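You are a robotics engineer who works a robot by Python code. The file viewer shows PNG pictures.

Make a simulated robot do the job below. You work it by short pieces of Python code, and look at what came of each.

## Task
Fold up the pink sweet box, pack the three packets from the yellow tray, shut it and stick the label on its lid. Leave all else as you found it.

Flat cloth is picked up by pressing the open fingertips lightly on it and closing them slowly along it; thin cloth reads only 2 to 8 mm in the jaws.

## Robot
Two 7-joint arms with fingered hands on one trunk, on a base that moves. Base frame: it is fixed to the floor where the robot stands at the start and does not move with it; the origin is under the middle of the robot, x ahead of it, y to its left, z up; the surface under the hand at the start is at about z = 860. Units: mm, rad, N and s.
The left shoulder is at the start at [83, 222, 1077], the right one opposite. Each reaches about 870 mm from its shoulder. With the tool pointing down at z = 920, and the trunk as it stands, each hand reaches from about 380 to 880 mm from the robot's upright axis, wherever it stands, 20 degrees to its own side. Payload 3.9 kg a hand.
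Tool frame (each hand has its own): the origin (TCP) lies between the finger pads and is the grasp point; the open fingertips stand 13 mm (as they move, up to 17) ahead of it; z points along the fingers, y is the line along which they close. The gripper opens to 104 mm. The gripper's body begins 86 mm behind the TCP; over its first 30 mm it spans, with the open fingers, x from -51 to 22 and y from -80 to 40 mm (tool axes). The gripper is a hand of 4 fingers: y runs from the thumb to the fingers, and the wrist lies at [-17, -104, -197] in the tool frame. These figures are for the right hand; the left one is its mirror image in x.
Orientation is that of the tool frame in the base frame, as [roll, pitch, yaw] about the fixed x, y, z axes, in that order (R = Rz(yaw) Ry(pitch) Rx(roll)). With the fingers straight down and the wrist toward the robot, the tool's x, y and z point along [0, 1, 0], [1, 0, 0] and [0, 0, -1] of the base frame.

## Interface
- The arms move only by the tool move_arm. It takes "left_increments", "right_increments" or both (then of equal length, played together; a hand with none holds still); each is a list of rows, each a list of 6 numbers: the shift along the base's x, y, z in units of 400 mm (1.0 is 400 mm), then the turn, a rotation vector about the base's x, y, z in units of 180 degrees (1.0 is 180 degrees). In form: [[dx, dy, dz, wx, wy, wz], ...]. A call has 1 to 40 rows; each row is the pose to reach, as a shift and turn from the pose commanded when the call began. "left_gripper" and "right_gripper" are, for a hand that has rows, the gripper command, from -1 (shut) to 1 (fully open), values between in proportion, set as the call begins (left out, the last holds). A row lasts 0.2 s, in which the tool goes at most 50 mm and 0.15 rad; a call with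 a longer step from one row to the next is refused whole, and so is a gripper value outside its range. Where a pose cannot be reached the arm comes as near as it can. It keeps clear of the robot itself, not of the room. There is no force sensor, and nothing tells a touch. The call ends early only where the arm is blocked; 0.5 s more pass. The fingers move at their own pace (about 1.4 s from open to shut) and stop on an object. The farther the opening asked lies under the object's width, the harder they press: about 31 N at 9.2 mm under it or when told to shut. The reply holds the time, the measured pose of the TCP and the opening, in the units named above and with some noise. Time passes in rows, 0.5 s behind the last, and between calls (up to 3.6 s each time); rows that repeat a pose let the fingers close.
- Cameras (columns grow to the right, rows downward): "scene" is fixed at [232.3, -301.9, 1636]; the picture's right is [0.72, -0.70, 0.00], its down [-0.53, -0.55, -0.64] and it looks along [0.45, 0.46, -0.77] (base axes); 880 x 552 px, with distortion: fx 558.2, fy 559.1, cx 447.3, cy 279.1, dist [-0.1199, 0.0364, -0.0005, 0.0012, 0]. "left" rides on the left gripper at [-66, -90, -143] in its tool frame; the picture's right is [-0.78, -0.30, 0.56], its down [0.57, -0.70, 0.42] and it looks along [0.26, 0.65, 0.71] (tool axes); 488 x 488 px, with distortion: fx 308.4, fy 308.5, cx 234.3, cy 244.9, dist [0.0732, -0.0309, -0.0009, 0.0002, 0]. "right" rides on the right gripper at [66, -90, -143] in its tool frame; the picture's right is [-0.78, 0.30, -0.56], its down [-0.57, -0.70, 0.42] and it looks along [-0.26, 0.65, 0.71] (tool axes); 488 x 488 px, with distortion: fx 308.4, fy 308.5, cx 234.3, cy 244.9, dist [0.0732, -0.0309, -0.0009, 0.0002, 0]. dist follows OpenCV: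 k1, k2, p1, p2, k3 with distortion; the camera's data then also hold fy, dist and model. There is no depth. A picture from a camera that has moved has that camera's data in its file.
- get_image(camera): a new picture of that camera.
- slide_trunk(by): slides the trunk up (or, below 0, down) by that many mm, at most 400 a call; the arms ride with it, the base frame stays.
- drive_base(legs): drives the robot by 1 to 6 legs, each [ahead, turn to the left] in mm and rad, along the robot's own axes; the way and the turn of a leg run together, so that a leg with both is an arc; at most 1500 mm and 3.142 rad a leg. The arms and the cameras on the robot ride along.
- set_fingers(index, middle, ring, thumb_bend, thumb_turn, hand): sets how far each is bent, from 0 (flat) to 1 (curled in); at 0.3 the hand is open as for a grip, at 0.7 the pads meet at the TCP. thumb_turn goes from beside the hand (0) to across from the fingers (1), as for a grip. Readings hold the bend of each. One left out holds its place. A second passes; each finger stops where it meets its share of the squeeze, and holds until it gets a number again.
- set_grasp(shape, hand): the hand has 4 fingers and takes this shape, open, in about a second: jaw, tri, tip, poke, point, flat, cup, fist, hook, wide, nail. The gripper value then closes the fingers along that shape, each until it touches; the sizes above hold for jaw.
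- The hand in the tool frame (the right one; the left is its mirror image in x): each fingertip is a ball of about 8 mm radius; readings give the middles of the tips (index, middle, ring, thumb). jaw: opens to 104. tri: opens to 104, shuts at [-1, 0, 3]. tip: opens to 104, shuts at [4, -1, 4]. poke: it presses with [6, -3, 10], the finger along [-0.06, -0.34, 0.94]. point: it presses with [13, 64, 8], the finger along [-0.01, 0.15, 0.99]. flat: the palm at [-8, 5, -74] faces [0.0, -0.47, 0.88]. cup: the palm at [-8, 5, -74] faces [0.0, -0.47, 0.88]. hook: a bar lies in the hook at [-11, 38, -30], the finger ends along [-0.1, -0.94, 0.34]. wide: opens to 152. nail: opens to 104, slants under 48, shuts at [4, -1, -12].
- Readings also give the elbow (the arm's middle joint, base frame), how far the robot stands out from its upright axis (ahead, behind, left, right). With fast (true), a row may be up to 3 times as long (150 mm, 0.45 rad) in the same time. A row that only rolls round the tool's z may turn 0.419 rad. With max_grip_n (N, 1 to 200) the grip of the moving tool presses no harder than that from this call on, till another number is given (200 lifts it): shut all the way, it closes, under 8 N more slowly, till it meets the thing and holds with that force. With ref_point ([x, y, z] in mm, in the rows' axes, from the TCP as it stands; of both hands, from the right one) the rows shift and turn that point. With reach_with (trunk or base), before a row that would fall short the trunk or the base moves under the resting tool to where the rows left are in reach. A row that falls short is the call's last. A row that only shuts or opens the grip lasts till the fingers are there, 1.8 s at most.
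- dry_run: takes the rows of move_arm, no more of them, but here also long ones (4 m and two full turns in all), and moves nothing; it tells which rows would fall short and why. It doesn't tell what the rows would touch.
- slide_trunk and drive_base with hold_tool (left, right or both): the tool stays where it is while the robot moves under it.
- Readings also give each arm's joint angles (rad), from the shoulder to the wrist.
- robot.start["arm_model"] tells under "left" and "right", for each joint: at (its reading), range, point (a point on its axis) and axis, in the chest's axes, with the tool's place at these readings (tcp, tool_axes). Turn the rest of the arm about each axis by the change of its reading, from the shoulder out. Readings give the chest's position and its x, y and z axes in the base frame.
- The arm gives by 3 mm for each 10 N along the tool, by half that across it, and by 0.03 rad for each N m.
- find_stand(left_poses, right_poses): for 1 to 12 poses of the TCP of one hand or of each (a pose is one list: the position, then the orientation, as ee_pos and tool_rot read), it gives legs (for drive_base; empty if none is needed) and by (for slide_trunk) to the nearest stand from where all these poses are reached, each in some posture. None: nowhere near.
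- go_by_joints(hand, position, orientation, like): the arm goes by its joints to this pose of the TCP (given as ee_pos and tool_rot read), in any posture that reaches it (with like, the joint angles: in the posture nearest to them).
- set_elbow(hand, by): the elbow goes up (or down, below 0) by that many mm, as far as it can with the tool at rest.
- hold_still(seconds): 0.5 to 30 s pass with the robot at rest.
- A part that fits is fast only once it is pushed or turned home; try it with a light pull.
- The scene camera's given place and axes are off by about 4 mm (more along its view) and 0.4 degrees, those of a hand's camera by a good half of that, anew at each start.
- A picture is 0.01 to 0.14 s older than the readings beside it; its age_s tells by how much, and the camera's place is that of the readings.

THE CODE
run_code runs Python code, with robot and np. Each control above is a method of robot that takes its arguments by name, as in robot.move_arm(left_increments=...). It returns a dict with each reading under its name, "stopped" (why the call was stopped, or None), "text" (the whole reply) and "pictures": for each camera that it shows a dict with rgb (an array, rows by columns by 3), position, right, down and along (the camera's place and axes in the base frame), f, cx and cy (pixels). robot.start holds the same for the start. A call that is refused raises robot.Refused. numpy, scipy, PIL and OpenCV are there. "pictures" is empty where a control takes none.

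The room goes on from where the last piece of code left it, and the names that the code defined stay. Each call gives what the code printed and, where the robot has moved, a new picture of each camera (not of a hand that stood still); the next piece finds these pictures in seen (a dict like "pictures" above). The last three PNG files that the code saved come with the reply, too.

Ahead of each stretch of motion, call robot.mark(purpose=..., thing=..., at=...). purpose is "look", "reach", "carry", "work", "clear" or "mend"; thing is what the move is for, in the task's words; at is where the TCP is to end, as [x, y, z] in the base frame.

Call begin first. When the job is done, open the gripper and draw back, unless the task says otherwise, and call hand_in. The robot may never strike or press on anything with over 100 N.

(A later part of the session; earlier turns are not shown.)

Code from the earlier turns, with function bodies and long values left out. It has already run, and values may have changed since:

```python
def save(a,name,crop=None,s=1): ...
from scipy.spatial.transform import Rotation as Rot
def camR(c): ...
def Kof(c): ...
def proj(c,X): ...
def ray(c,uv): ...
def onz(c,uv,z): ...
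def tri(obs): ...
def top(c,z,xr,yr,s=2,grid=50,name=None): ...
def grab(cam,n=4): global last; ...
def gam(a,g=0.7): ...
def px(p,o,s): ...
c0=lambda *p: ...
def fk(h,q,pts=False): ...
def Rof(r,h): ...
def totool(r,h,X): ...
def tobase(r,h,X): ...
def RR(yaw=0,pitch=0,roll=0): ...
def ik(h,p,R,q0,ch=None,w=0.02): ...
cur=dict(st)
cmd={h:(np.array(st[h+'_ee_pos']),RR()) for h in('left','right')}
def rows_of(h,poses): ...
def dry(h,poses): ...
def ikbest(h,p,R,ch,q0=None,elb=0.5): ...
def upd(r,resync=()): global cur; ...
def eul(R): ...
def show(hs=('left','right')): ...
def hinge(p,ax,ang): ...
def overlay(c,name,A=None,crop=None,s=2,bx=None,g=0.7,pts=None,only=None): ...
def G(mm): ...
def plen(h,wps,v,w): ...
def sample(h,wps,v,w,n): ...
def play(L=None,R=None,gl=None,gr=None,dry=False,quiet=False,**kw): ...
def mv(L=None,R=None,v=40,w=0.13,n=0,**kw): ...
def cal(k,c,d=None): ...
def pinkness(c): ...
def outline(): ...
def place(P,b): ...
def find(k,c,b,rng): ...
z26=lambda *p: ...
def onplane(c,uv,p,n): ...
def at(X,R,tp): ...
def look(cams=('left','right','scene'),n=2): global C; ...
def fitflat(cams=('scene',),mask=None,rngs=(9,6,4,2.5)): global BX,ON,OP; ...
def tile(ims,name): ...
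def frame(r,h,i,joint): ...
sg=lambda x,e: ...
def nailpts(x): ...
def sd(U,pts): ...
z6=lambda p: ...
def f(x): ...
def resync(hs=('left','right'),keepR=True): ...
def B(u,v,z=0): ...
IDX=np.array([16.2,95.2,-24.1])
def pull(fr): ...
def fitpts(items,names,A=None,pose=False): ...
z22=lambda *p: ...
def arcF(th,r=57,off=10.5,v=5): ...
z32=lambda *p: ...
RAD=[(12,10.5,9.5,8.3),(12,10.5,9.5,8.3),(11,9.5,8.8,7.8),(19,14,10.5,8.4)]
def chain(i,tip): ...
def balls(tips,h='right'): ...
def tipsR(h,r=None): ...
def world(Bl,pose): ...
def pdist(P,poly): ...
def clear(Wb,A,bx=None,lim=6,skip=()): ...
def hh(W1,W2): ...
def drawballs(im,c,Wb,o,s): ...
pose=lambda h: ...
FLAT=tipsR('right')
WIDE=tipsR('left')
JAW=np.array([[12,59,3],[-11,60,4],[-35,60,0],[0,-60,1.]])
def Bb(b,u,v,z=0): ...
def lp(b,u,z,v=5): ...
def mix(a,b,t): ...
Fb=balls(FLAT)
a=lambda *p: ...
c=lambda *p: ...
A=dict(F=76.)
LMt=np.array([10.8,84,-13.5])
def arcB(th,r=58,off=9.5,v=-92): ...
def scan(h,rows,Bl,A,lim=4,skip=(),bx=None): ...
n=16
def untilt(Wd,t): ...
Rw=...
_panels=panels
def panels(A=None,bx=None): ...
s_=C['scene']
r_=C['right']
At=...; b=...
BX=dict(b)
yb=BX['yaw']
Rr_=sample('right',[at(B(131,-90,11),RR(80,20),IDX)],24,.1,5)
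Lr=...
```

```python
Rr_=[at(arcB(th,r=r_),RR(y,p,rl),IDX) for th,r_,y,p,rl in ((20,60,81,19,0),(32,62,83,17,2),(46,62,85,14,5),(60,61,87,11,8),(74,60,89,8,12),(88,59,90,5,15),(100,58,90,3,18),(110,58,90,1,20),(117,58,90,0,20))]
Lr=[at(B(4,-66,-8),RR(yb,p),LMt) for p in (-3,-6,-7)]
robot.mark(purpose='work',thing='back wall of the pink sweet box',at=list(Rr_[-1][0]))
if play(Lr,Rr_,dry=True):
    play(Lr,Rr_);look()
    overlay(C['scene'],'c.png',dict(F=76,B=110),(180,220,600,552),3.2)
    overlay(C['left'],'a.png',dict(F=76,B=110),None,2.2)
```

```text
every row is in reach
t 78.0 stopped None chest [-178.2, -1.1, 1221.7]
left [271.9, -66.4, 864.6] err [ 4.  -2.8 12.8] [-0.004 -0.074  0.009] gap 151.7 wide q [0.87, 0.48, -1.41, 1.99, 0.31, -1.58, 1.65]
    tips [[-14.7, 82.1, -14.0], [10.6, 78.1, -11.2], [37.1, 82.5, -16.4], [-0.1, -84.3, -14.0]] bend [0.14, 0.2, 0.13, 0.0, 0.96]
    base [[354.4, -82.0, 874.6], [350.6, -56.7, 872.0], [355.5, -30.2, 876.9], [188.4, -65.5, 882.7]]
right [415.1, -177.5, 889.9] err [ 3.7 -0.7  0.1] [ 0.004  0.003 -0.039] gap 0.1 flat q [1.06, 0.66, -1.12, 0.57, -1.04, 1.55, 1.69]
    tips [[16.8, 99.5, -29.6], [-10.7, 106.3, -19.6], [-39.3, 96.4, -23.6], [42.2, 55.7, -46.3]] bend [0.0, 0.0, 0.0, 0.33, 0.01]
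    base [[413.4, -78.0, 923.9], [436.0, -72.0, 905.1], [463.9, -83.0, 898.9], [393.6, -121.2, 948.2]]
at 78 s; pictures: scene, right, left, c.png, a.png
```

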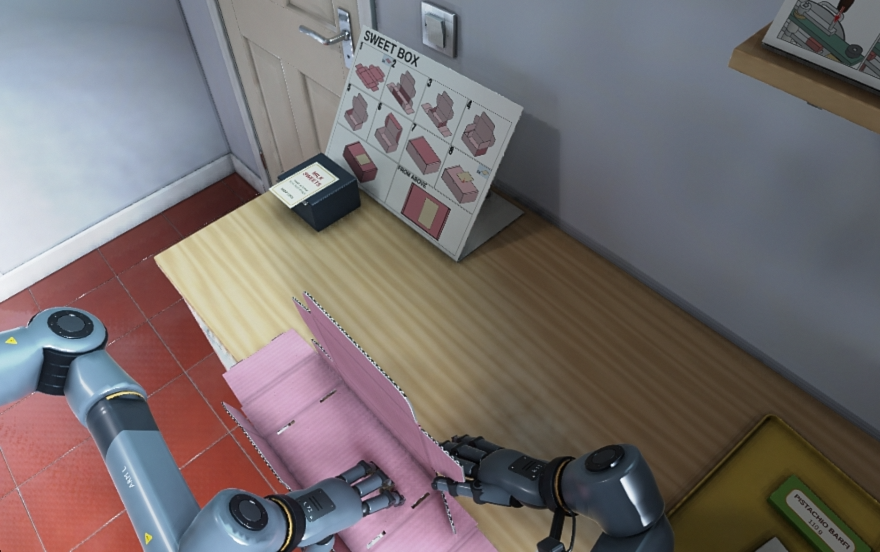

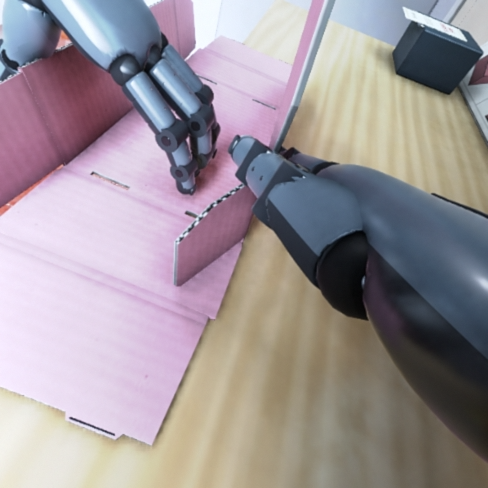

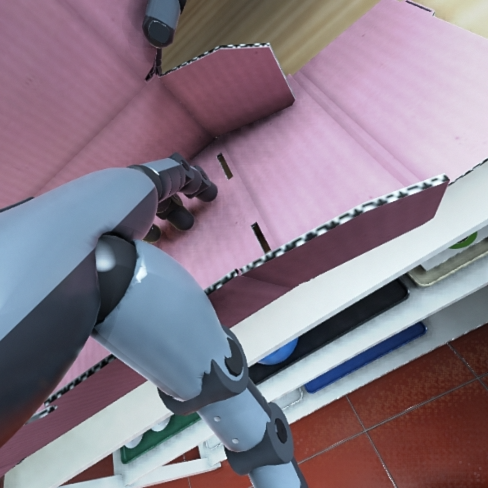

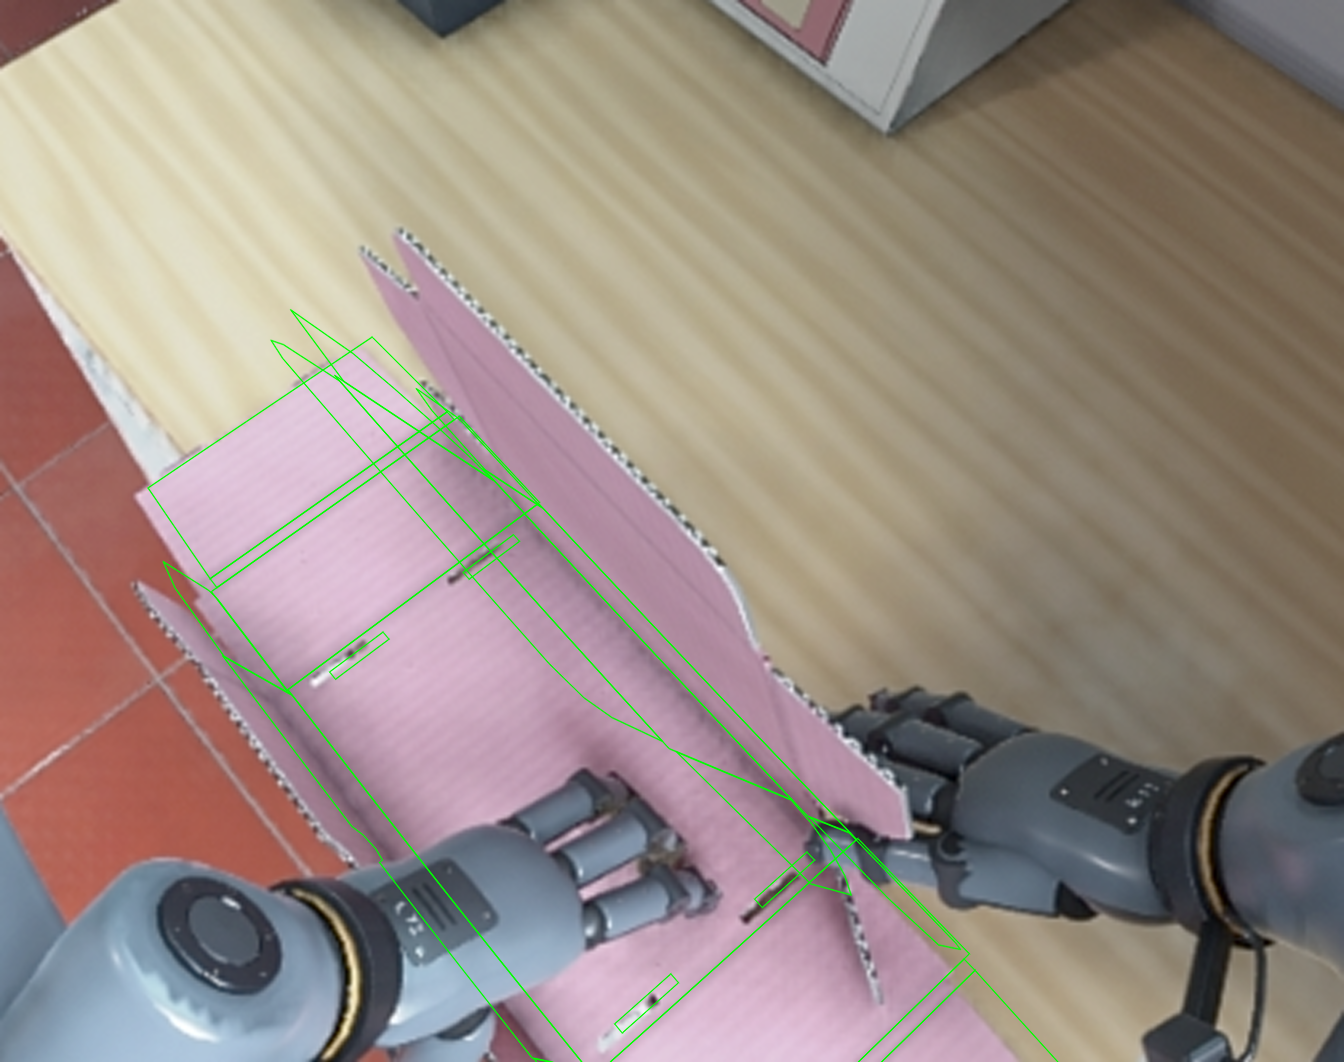

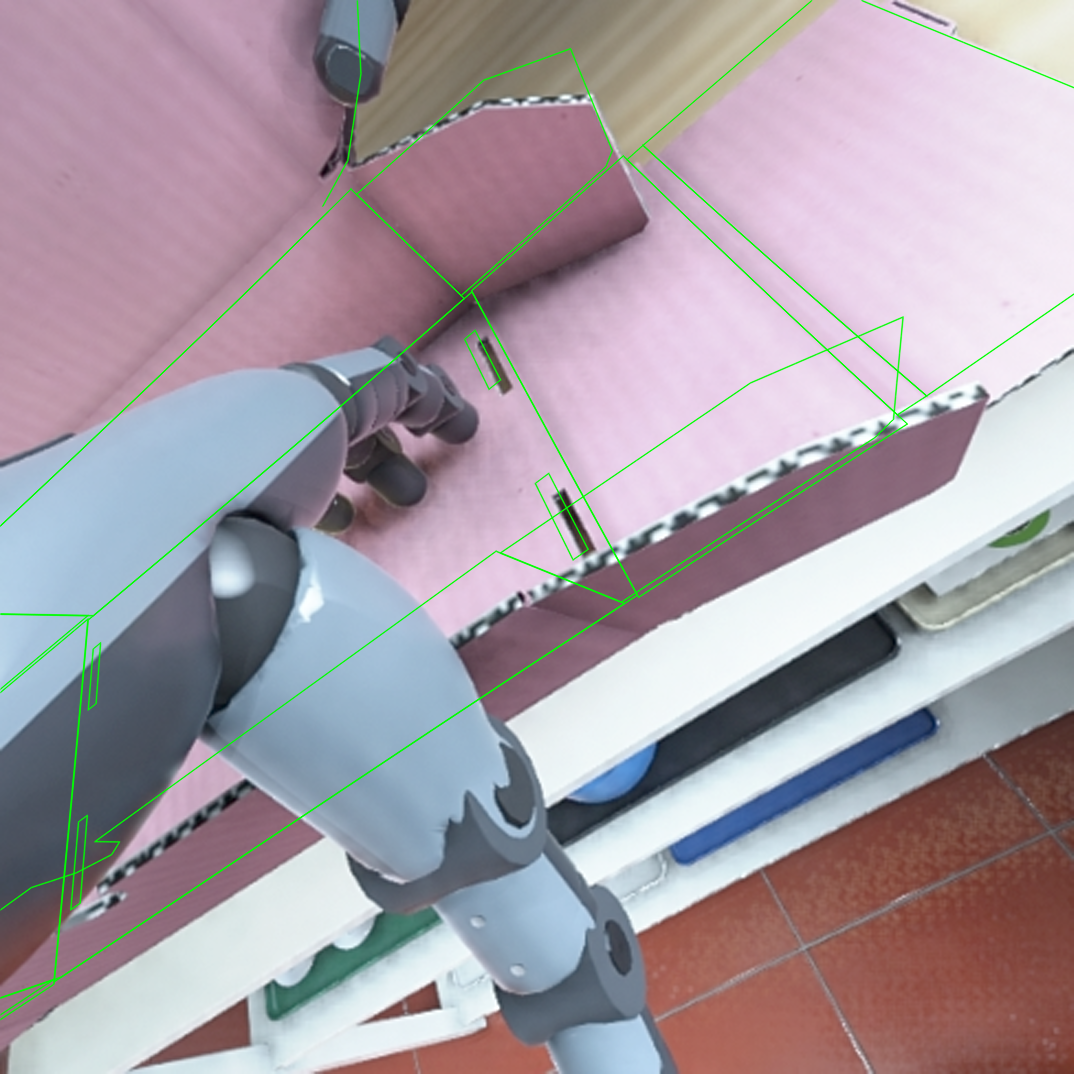

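```python
s_=C['scene'];r_=C['right'];l_=C['left'];zz=lambda *p:np.array(px(p,(180,220),3.2));rp=lambda *p:np.array(p,float)
items=[(s_,'L3',1,zz(135,494)),(s_,'slotR-1',1,zz(648,1000)),(s_,'slotR1',1,zz(745,920)),(s_,'slotL1',1,zz(449,580)),(r_,'R3',2,rp(153,443)),(r_,'R1',2,rp(215,318)),(l_,'R1',2,z22(637,166)),
 (s_,'DL',5,zz(361,250)),(s_,'DR',5,zz(900,800)),(s_,'lid',2,zz(762,660)),(s_,'BR',3,zz(876,1000)),(l_,'BR',3,z22(590,105)),(l_,'BR',2,z22(648,220)),(l_,'BR',5,z22(352,170)),(r_,'BR',3,rp(176,241)),(l_,'FR',3,z22(985,398)),(l_,'F',8,z22(525,605)),(s_,'FL',3,zz(137,586)),(s_,'F',3,zz(345,852))]
items[9]=(s_,'lid',3,zz(762,660))
A,b=fitpts(items,['B','lid','BR','F','FR','FL','DR','tilt'],dict(F=72,B=95,lid=0,BR=20,FR=-5,FL=-5,DR=0,tilt=0),pose=True)
overlay(s_,'c.png',A,(180,220,600,552),3.2,bx=b)
overlay(r_,'a.png',A,(0,0,400,400),3,bx=b)
print(clear(world(balls(tipsR('right')),pose('right')),A,b,lim=8),clear(world(balls(tipsR('left'),'left'),pose('left')),A,b,lim=8))
```

```text
{'B': np.float64(96.1), 'lid': np.float64(0.1), 'BR': np.float64(26.4), 'F': np.float64(73.8), 'FR': np.float64(-6.0), 'FL': np.float64(-5.4), 'DR': np.float64(-3.8), 'tilt': np.float64(0.1)} [342.3  11.3  -1.4] res [0.6 4.7 0.9 0.8 3.3 2.  1.3 1.1 1.8 1.1 5.9 0.7 1.  3.8 2.2 1.3 2.1 0.7
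 5.3]
{'B': ('indexT', -3.2), 'lid': ('index2', -0.3), 'BR': ('index1', 4.5), 'DR': ('thumb2', -0.3)} {'base': ('middleT', -0.4), 'F': ('thumb0', 8.0), 'table': ('middleT', 3.7)}
at 78 s; pictures: c.png, a.png
```

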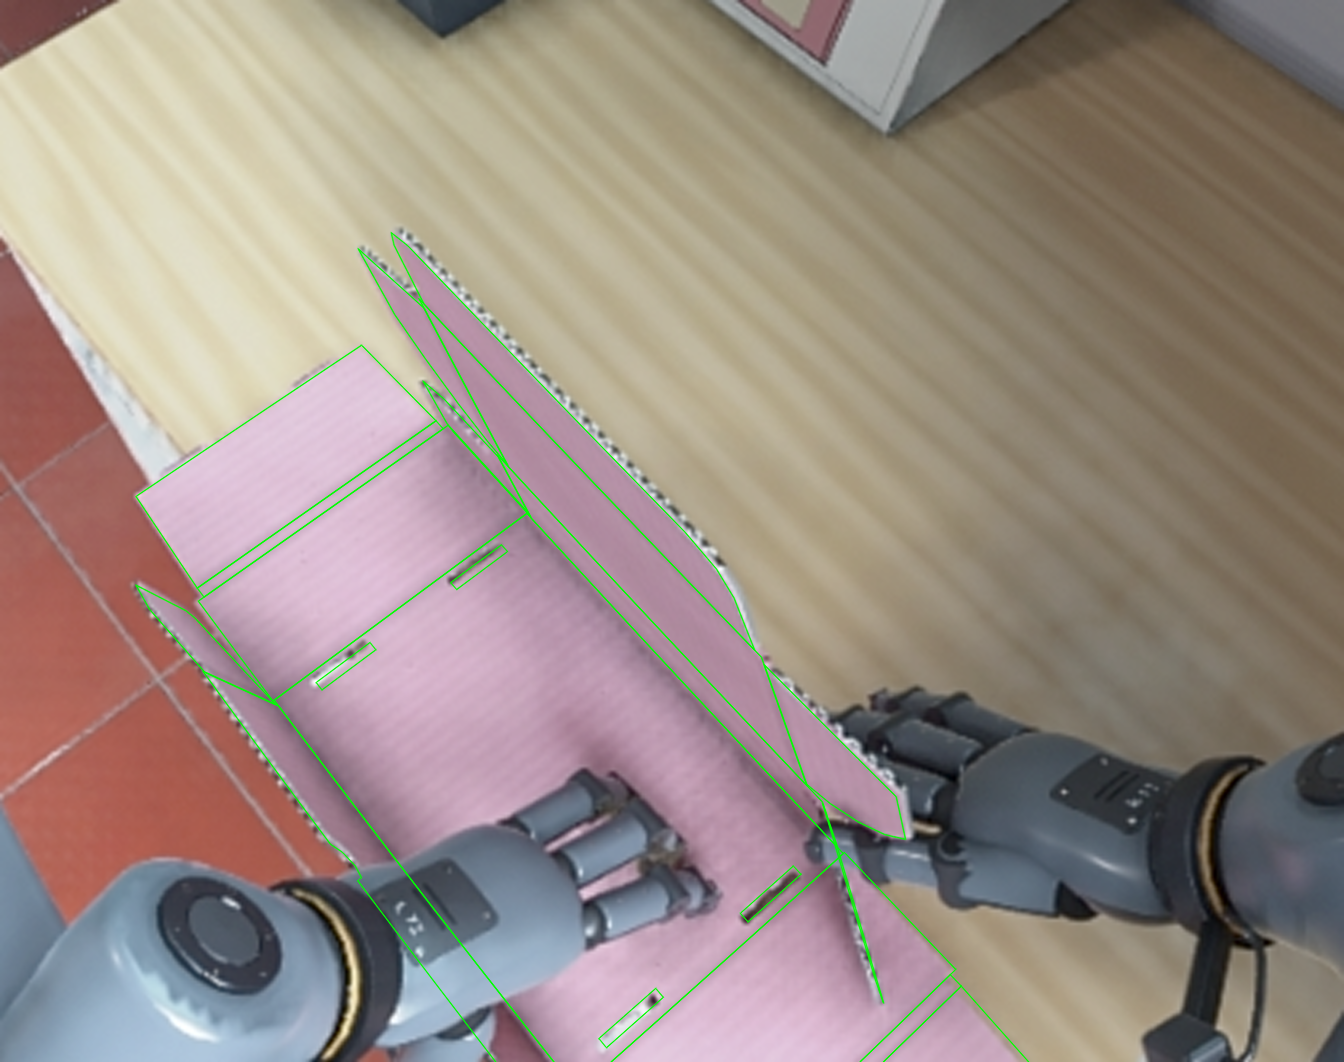

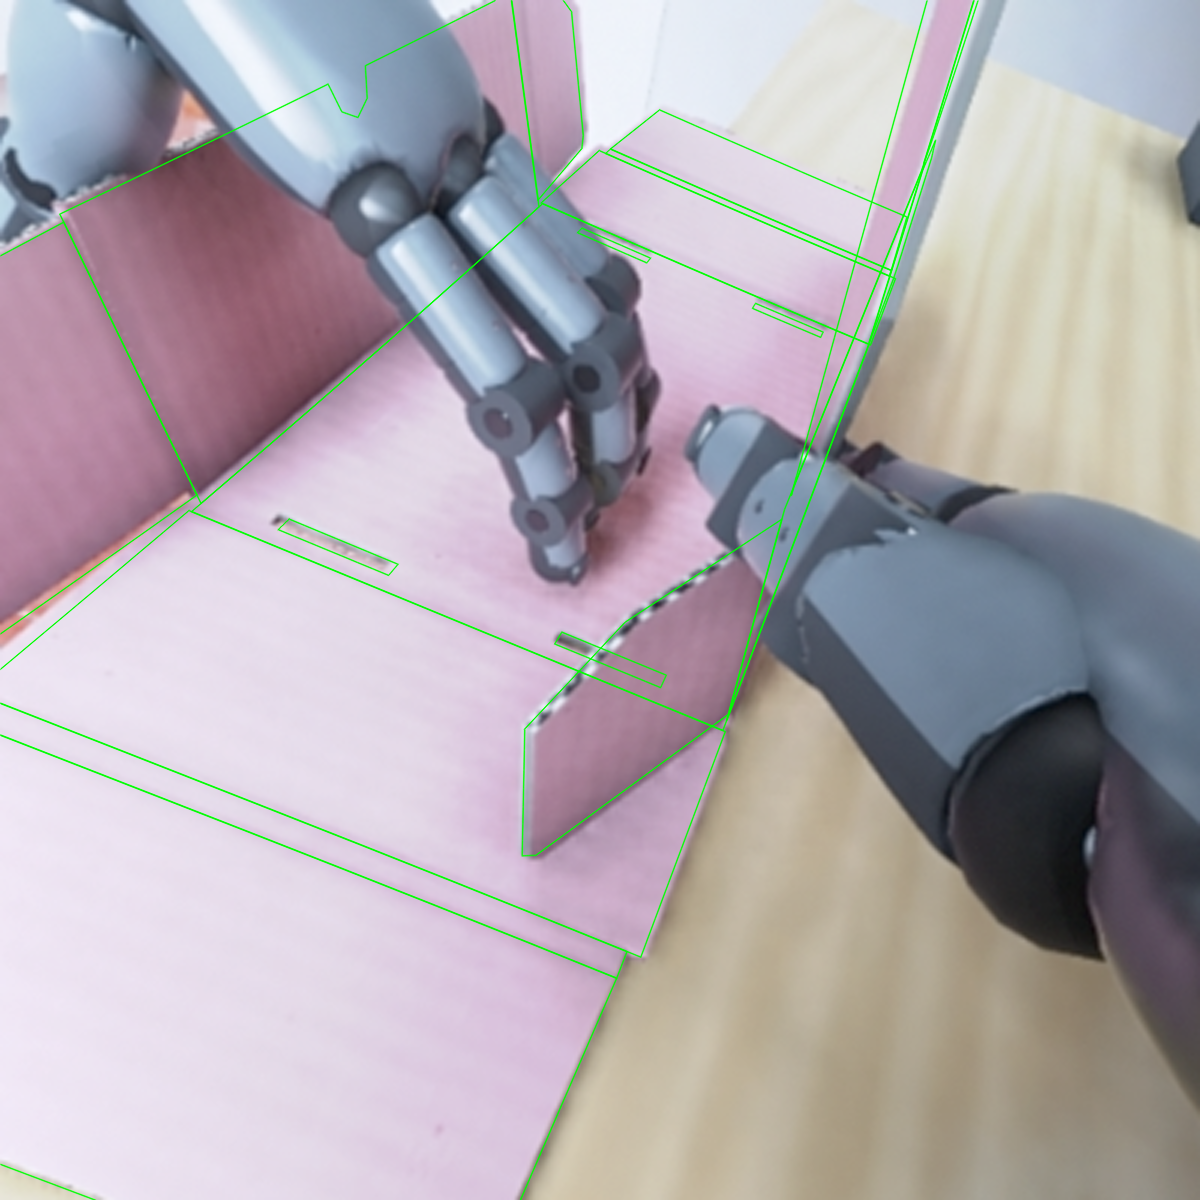

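```python
BX=dict(b);b0=dict(BX);pl,Rl_=cmd['left']
Lr=[];Rr_=[]
for d,th,rl,v in ((5,108,19,-93),(12,107,17,-96),(18,108,15,-98),(20,112,14,-99),(20,119,13,-99),(20,126,13,-99)):
    BX['x']=b0['x']-d;Lr.append((pl-[d,0,0],Rl_));Rr_.append(at(arcB(th,r=58,v=v),RR(90,0,rl),IDX))
print((Rr_[0][0]-cmd['right'][0]).round(1))
robot.mark(purpose='work',thing='back wall of the pink sweet box',at=list(Rr_[-1][0]))
if play(Lr,Rr_,dry=True):
    play(Lr,Rr_);look()
    overlay(C['scene'],'c.png',dict(A,B=115,BR=0),(150,220,570,552),3.2)
    overlay(C['right'],'a.png',dict(A,B=115,BR=0),(0,0,400,400),3)
```

```text
[-4.1 -1.7  2.2]
every row is in reach
t 79.8 stopped None chest [-180.0, 0.5, 1222.9]
left [248.4, -65.4, 863.1] err [ 0.5 -1.8 11.3] [-0.008 -0.08   0.001] gap 152.0 wide q [0.84, 0.48, -1.44, 2.04, 0.27, -1.62, 1.68]
    tips [[-14.7, 82.1, -14.0], [10.3, 83.8, -13.4], [37.1, 82.5, -16.4], [-0.1, -83.6, -14.6]] bend [0.14, 0.16, 0.13, 0.0, 0.96]
    base [[330.7, -81.7, 873.8], [332.9, -56.7, 872.9], [332.2, -29.9, 875.8], [165.5, -63.8, 881.2]]
right [382.4, -182.2, 894.8] err [4.9 1.9 7.4] [ 0.023  0.006 -0.054] gap 0.1 flat q [0.91, 0.91, -1.04, 1.03, -1.06, 1.35, 1.78]
    tips [[16.8, 99.5, -29.6], [-10.7, 106.3, -19.6], [-39.3, 96.4, -23.6], [42.1, 56.0, -45.5]] bend [0.0, 0.0, 0.0, 0.33, 0.01]
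    base [[378.2, -83.1, 929.8], [403.0, -77.3, 913.8], [431.2, -88.6, 910.9], [354.9, -125.9, 950.1]]
at 80 s; pictures: scene, right, left, c.png, a.png
```

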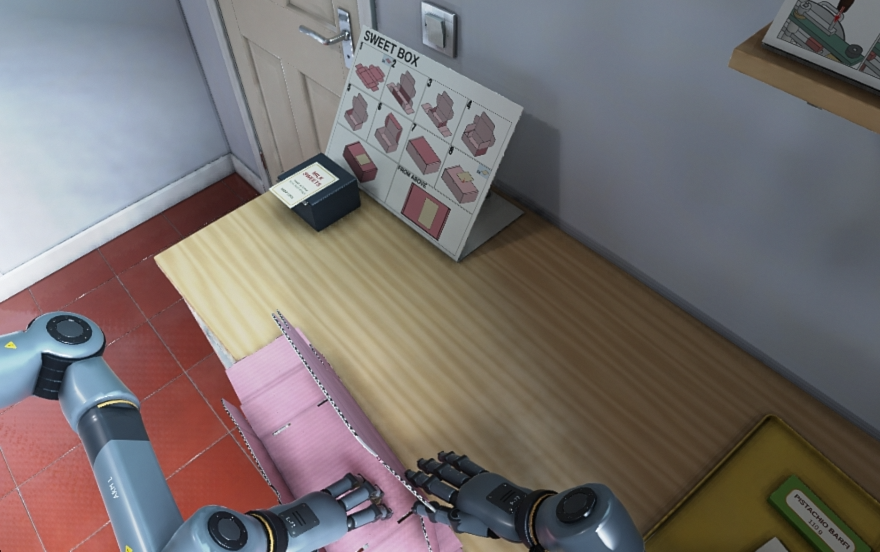

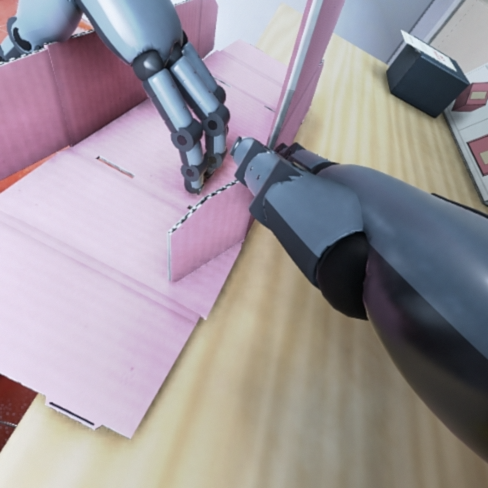

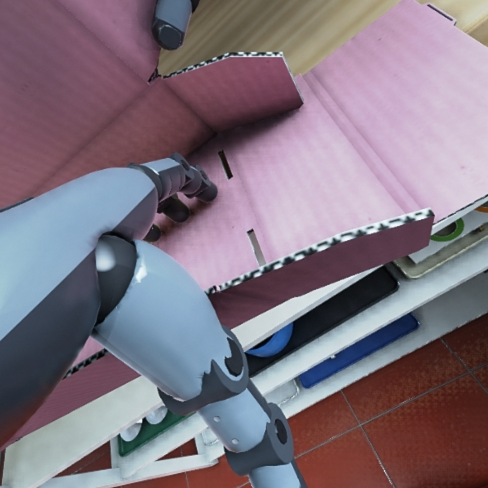

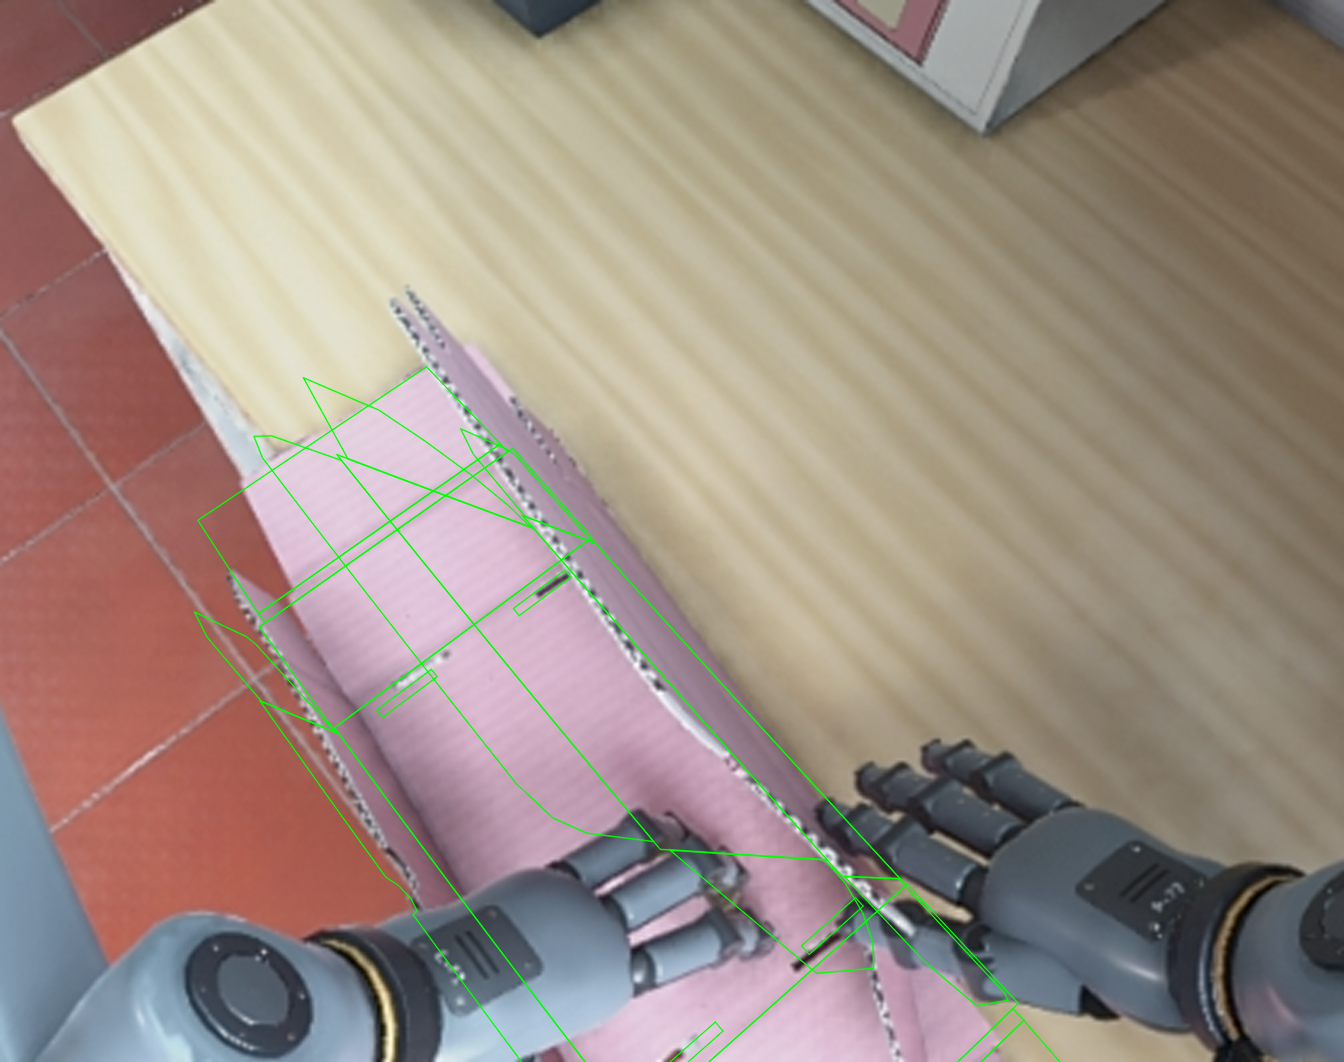

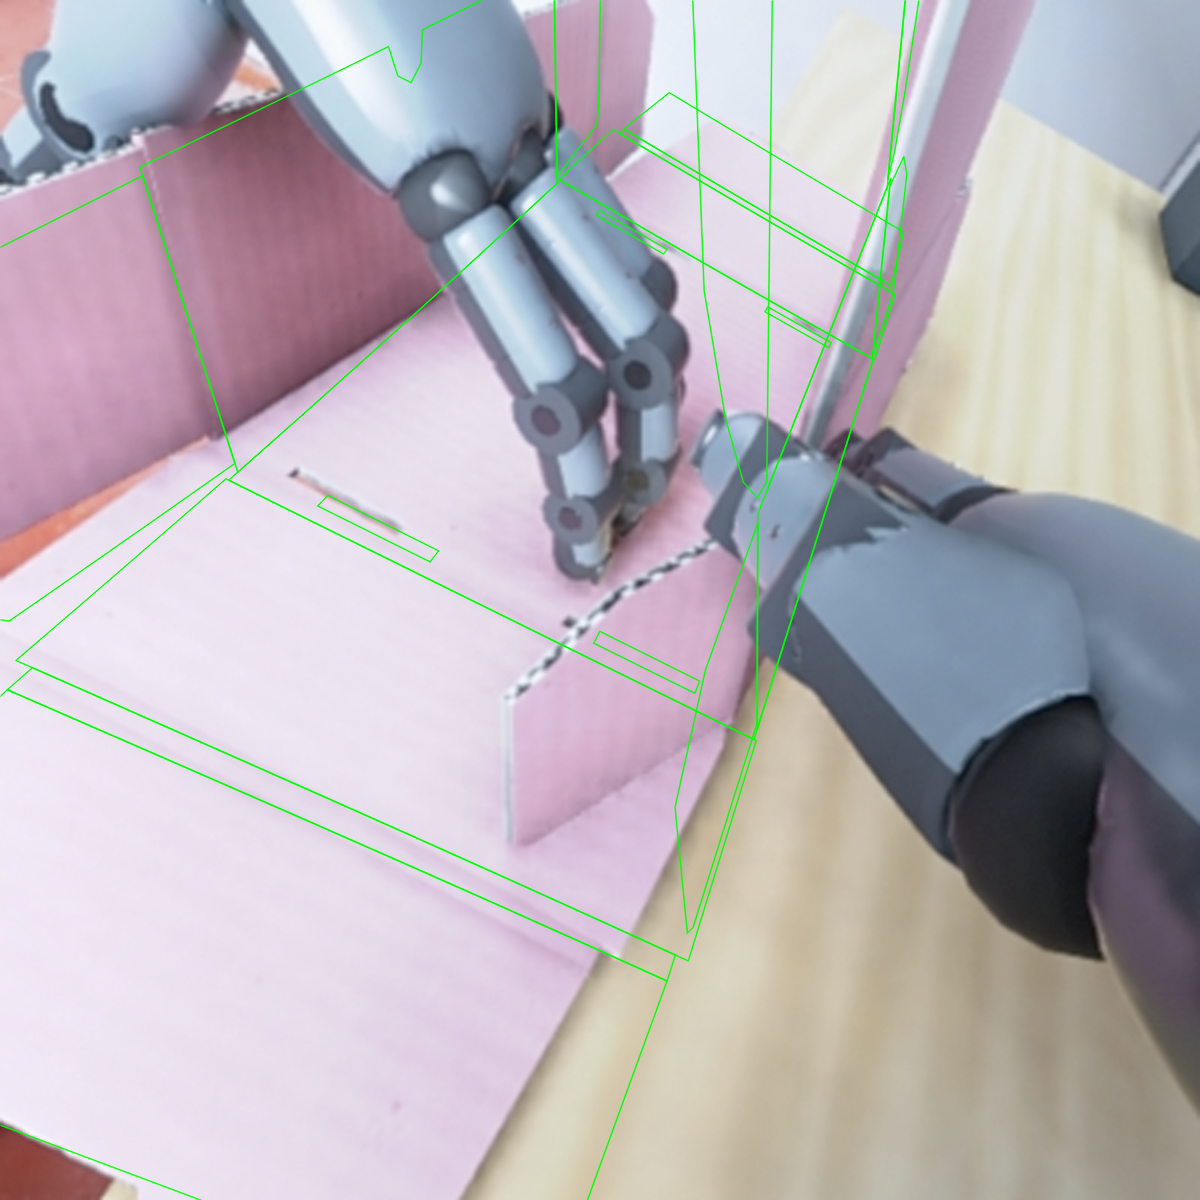

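```python
s_=C['scene'];r_=C['right'];l_=C['left'];zz=lambda *p:np.array(px(p,(150,220),3.2));z3=lambda *p:np.array(px(p,(0,0),3))
items=[(s_,'L3',1,zz(243,485)),(s_,'L3',2,zz(473,343)),(s_,'slotR1',1,zz(797,966)),(s_,'slotL1',1,zz(538,596)),(r_,'R3',2,rp(131,437)),(r_,'R1',2,z3(618,957)),(l_,'R1',2,rp(312,70)),
 (s_,'DL',5,zz(408,292)),(s_,'DR',5,zz(900,920)),(s_,'lid',3,zz(735,762)),(l_,'BR',3,rp(280,56)),(l_,'BR',2,rp(302,102)),(r_,'BR',3,z3(510,700)),(r_,'BR',2,z3(508,838)),(l_,'FR',3,rp(432,217)),(l_,'F',8,rp(216,293)),(s_,'FL',3,zz(231,575)),(r_,'F',8,z3(140,138))]
A,b=fitpts(items,['B','lid','BR','F','FR','FL','DR','tilt'],dict(A,B=102),pose=True);BX=dict(b)
print(clear(world(balls(tipsR('right')),pose('right')),A,b,lim=8),clear(world(balls(tipsR('left'),'left'),pose('left')),A,b,lim=8))
def tob(X): 
    t=np.radians(BX['yaw']);d=np.array(X)-[BX['x'],BX['y'],BX['z']];return np.c_[d[:,0]*np.cos(t)+d[:,1]*np.sin(t),-d[:,0]*np.sin(t)+d[:,1]*np.cos(t),d[:,2]].round(1)
print(tob(tobase(cur,'right',cur['right_fingertips'])),tob(tobase(cur,'left',cur['left_fingertips'])))
overlay(r_,'a.png',A,(0,0,400,488),2.6)
```

```text
{'B': np.float64(96.4), 'lid': np.float64(7.6), 'BR': np.float64(26.5), 'F': np.float64(79.8), 'FR': np.float64(-4.5), 'FL': np.float64(-6.5), 'DR': np.float64(-8.0), 'tilt': np.float64(2.0)} [324.4  10.7  -7. ] res [ 1.1  0.7  1.7  0.3  2.9  1.6 13.3  1.3  5.6  3.5  1.   7.4  6.5  0.5
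  0.2  3.6  1.2  5.1]
{'B': ('indexT', -8.6), 'lid': ('index2', -6.9), 'BR': ('index1', 3.7), 'DR': ('index2', -3.5)} {'base': ('middleT', -0.2), 'table': ('middleT', 4.6)}
[[  64.8  -86.6   66.8]
 [  88.7  -77.8   50.8]
 [ 118.   -85.7   47.9]
 [  46.9 -131.9   87.1]] [[  17.4  -90.9   10.8]
 [  16.5  -65.9    9.9]
 [  12.7  -39.3   12.8]
 [-148.7  -93.2   18.2]]
at 80 s; pictures: a.png
```

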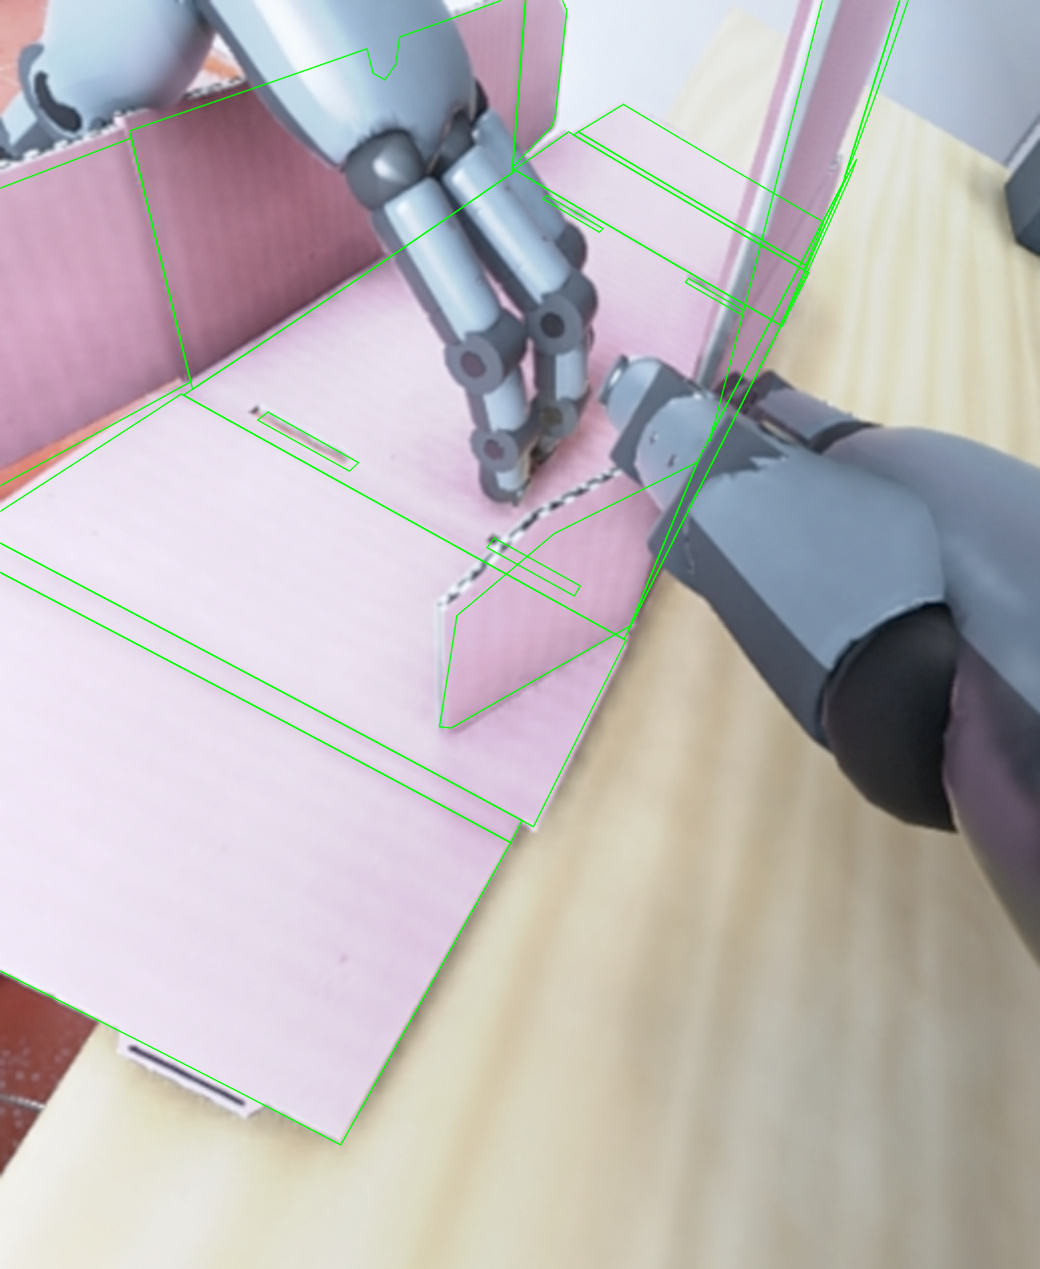

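```python
import inspect
print(BX); print(A if 'A' in globals() else None)
C=look()
show()
```

```text
{'x': np.float64(324.4488735740991), 'y': np.float64(10.711996475506043), 'z': np.float64(863.0), 'yaw': np.float64(-6.974951426084819)}
{'F': np.float64(79.83528946280593), 'B': np.float64(96.39304235007377), 'lid': np.float64(7.595290474039429), 'BR': np.float64(26.542988010970173), 'FR': np.float64(-4.483460652522627), 'FL': np.float64(-6.494074671995478), 'DR': np.float64(-7.975427100052813), 'tilt': np.float64(2.0387327448086485)}
t 79.8 stopped None chest [-180.0, 0.5, 1222.9]
left [248.4, -65.4, 863.1] err [ 0.5 -1.8 11.3] [-0.008 -0.08   0.001] gap 152.0 wide q [0.84, 0.48, -1.44, 2.04, 0.27, -1.62, 1.68]
    tips [[-14.7, 82.1, -14.0], [10.3, 83.8, -13.4], [37.1, 82.5, -16.4], [-0.1, -83.6, -14.6]] bend [0.14, 0.16, 0.13, 0.0, 0.96]
    base [[330.7, -81.7, 873.8], [332.9, -56.7, 872.9], [332.2, -29.9, 875.8], [165.5, -63.8, 881.2]]
right [382.4, -182.2, 894.8] err [4.9 1.9 7.4] [ 0.023  0.006 -0.054] gap 0.1 flat q [0.91, 0.91, -1.04, 1.03, -1.06, 1.35, 1.78]
    tips [[16.8, 99.5, -29.6], [-10.7, 106.3, -19.6], [-39.3, 96.4, -23.6], [42.1, 56.0, -45.5]] bend [0.0, 0.0, 0.0, 0.33, 0.01]
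    base [[378.2, -83.1, 929.8], [403.0, -77.3, 913.8], [431.2, -88.6, 910.9], [354.9, -125.9, 950.1]]
at 80 s; pictures: none, as the robot has not moved
```

```python
for k in C: print(k, C[k].keys())
save(C['scene']['rgb'],'s.png',s=1.5)
save(C['left']['rgb'],'l.png',s=2)
save(C['right']['rgb'],'r.png',s=2)
```

```text
left dict_keys(['position', 'right', 'down', 'along', 'f', 'cx', 'cy', 'fy', 'dist', 'model', 'age_s', 'rgb', 'raw'])
right dict_keys(['position', 'right', 'down', 'along', 'f', 'cx', 'cy', 'fy', 'dist', 'model', 'age_s', 'rgb', 'raw'])
scene dict_keys(['position', 'right', 'down', 'along', 'f', 'cx', 'cy', 'fy', 'dist', 'model', 'age_s', 'rgb', 'raw'])
at 80 s; pictures: s.png, l.png, r.png
```

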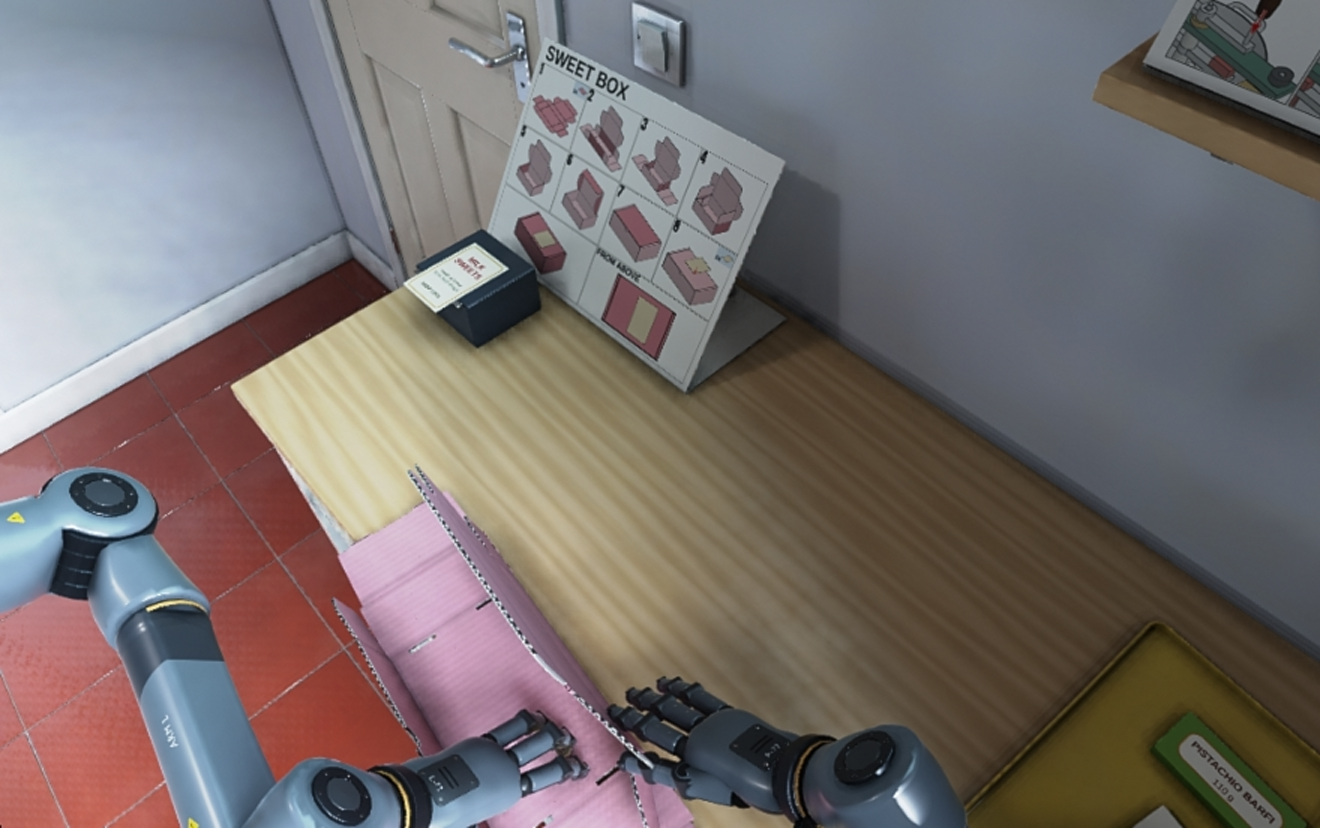

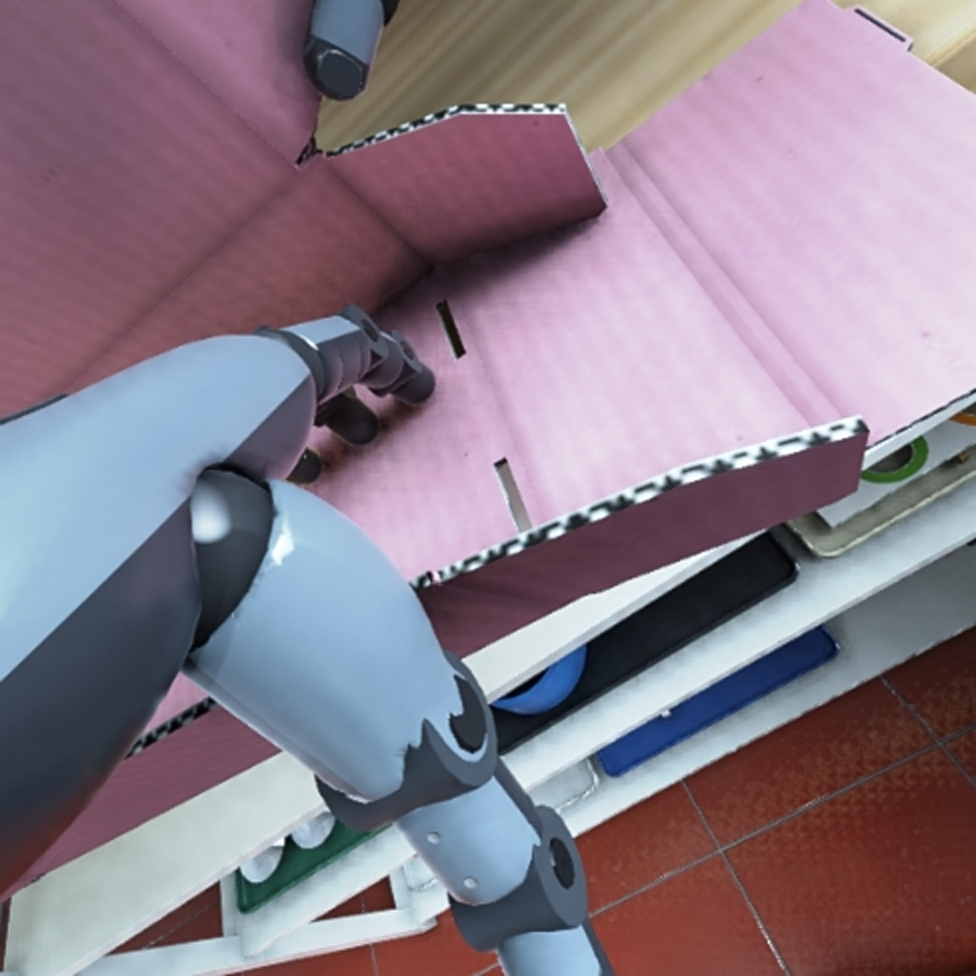

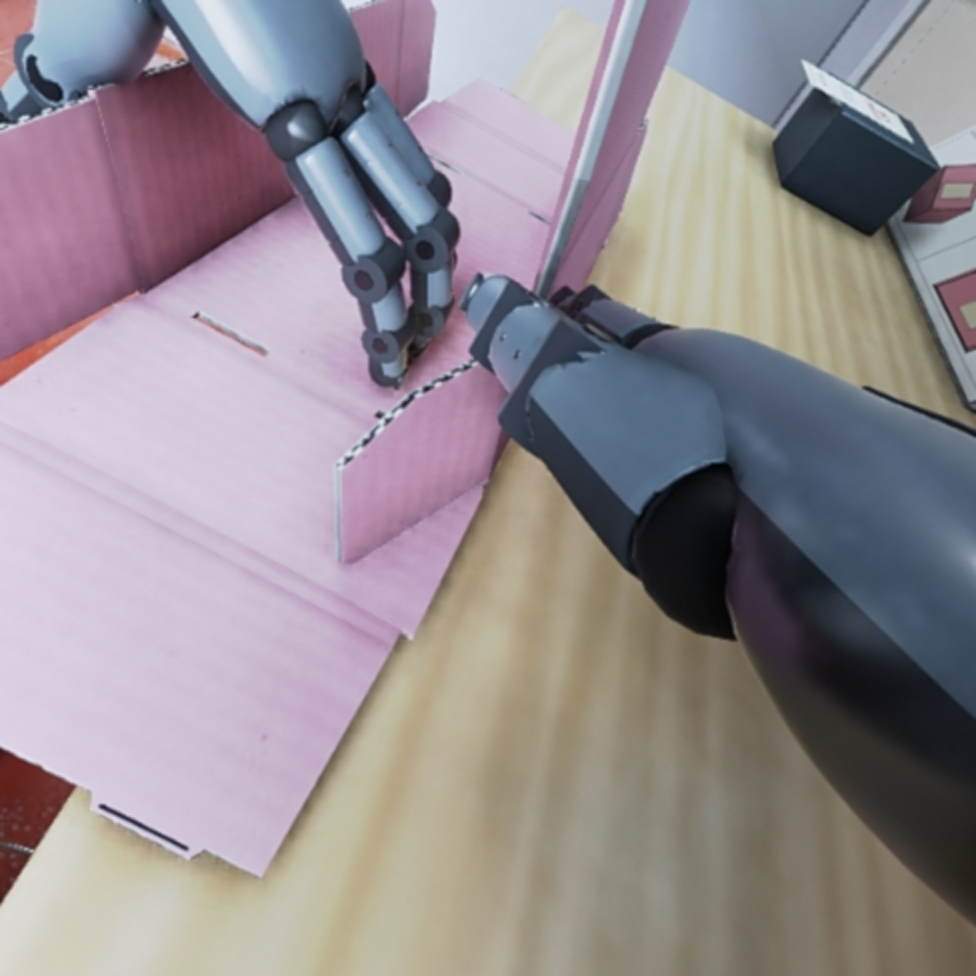

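```python
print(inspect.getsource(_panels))
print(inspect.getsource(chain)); print(RAD)
A0=dict(A)
overlay(C['left'],'l.png',A,s=2)
overlay(C['right'],'r.png',A,s=2)
overlay(C['scene'],'s.png',A,crop=(180,280,520,552),s=3)
print(FLAT,WIDE,JAW)
```

```text
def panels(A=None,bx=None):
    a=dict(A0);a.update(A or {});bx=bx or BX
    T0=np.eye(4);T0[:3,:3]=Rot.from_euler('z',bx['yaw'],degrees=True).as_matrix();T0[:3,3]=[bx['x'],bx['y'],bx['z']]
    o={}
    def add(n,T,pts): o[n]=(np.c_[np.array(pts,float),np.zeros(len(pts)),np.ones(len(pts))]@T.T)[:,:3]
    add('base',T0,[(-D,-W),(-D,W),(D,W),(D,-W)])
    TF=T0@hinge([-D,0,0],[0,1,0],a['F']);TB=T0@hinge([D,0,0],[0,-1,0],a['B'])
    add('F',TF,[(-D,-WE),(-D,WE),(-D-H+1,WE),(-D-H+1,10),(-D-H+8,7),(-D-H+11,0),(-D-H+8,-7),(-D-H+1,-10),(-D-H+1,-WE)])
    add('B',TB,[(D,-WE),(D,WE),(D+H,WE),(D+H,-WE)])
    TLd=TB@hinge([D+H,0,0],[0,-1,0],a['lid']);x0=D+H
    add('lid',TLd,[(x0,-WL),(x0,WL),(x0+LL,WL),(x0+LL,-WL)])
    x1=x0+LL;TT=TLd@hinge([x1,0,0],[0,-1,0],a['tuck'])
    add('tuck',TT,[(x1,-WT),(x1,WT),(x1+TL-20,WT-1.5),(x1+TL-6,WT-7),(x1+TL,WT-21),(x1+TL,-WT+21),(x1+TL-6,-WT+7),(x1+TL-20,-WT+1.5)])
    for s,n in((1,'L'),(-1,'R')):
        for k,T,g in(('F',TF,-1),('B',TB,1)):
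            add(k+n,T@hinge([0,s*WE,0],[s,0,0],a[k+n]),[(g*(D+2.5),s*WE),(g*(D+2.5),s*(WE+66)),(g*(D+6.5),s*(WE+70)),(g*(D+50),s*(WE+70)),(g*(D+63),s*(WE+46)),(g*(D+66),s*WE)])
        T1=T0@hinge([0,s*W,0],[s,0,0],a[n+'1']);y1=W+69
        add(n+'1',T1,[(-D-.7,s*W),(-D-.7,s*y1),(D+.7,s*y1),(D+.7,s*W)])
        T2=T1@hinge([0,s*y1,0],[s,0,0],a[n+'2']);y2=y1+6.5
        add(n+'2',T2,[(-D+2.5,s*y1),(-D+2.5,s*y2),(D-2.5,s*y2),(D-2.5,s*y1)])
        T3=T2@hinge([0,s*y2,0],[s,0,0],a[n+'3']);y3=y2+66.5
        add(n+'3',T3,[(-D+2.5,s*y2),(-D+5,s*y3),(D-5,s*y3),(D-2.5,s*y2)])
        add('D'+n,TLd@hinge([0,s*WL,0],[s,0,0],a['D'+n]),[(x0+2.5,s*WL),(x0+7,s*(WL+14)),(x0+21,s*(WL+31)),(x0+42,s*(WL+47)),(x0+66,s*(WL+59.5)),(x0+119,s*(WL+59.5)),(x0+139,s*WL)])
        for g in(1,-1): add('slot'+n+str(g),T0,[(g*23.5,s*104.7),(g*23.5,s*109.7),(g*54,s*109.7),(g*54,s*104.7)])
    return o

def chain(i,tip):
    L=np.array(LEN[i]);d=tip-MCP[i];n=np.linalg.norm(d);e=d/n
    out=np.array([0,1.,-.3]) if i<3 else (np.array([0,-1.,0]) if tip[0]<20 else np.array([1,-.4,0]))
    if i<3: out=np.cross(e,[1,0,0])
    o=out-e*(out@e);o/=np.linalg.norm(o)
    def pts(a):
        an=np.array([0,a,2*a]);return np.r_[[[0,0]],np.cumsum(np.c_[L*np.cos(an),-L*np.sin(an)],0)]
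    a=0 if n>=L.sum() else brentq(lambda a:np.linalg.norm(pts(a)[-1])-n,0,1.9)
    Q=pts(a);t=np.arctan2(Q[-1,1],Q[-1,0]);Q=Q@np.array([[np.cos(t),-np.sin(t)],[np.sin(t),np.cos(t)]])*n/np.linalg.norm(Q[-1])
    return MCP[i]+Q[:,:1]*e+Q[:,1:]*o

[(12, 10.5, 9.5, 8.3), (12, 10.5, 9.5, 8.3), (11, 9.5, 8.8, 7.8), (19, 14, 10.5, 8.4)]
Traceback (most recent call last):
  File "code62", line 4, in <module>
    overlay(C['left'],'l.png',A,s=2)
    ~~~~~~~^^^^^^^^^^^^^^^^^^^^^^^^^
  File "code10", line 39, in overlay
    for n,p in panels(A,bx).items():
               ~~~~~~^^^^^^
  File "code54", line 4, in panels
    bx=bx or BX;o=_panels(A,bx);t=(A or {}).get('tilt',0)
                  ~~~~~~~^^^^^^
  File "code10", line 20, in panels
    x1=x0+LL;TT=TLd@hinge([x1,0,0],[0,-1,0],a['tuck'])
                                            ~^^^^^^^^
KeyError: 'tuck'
at 80 s; pictures: none, as the robot has not moved
```

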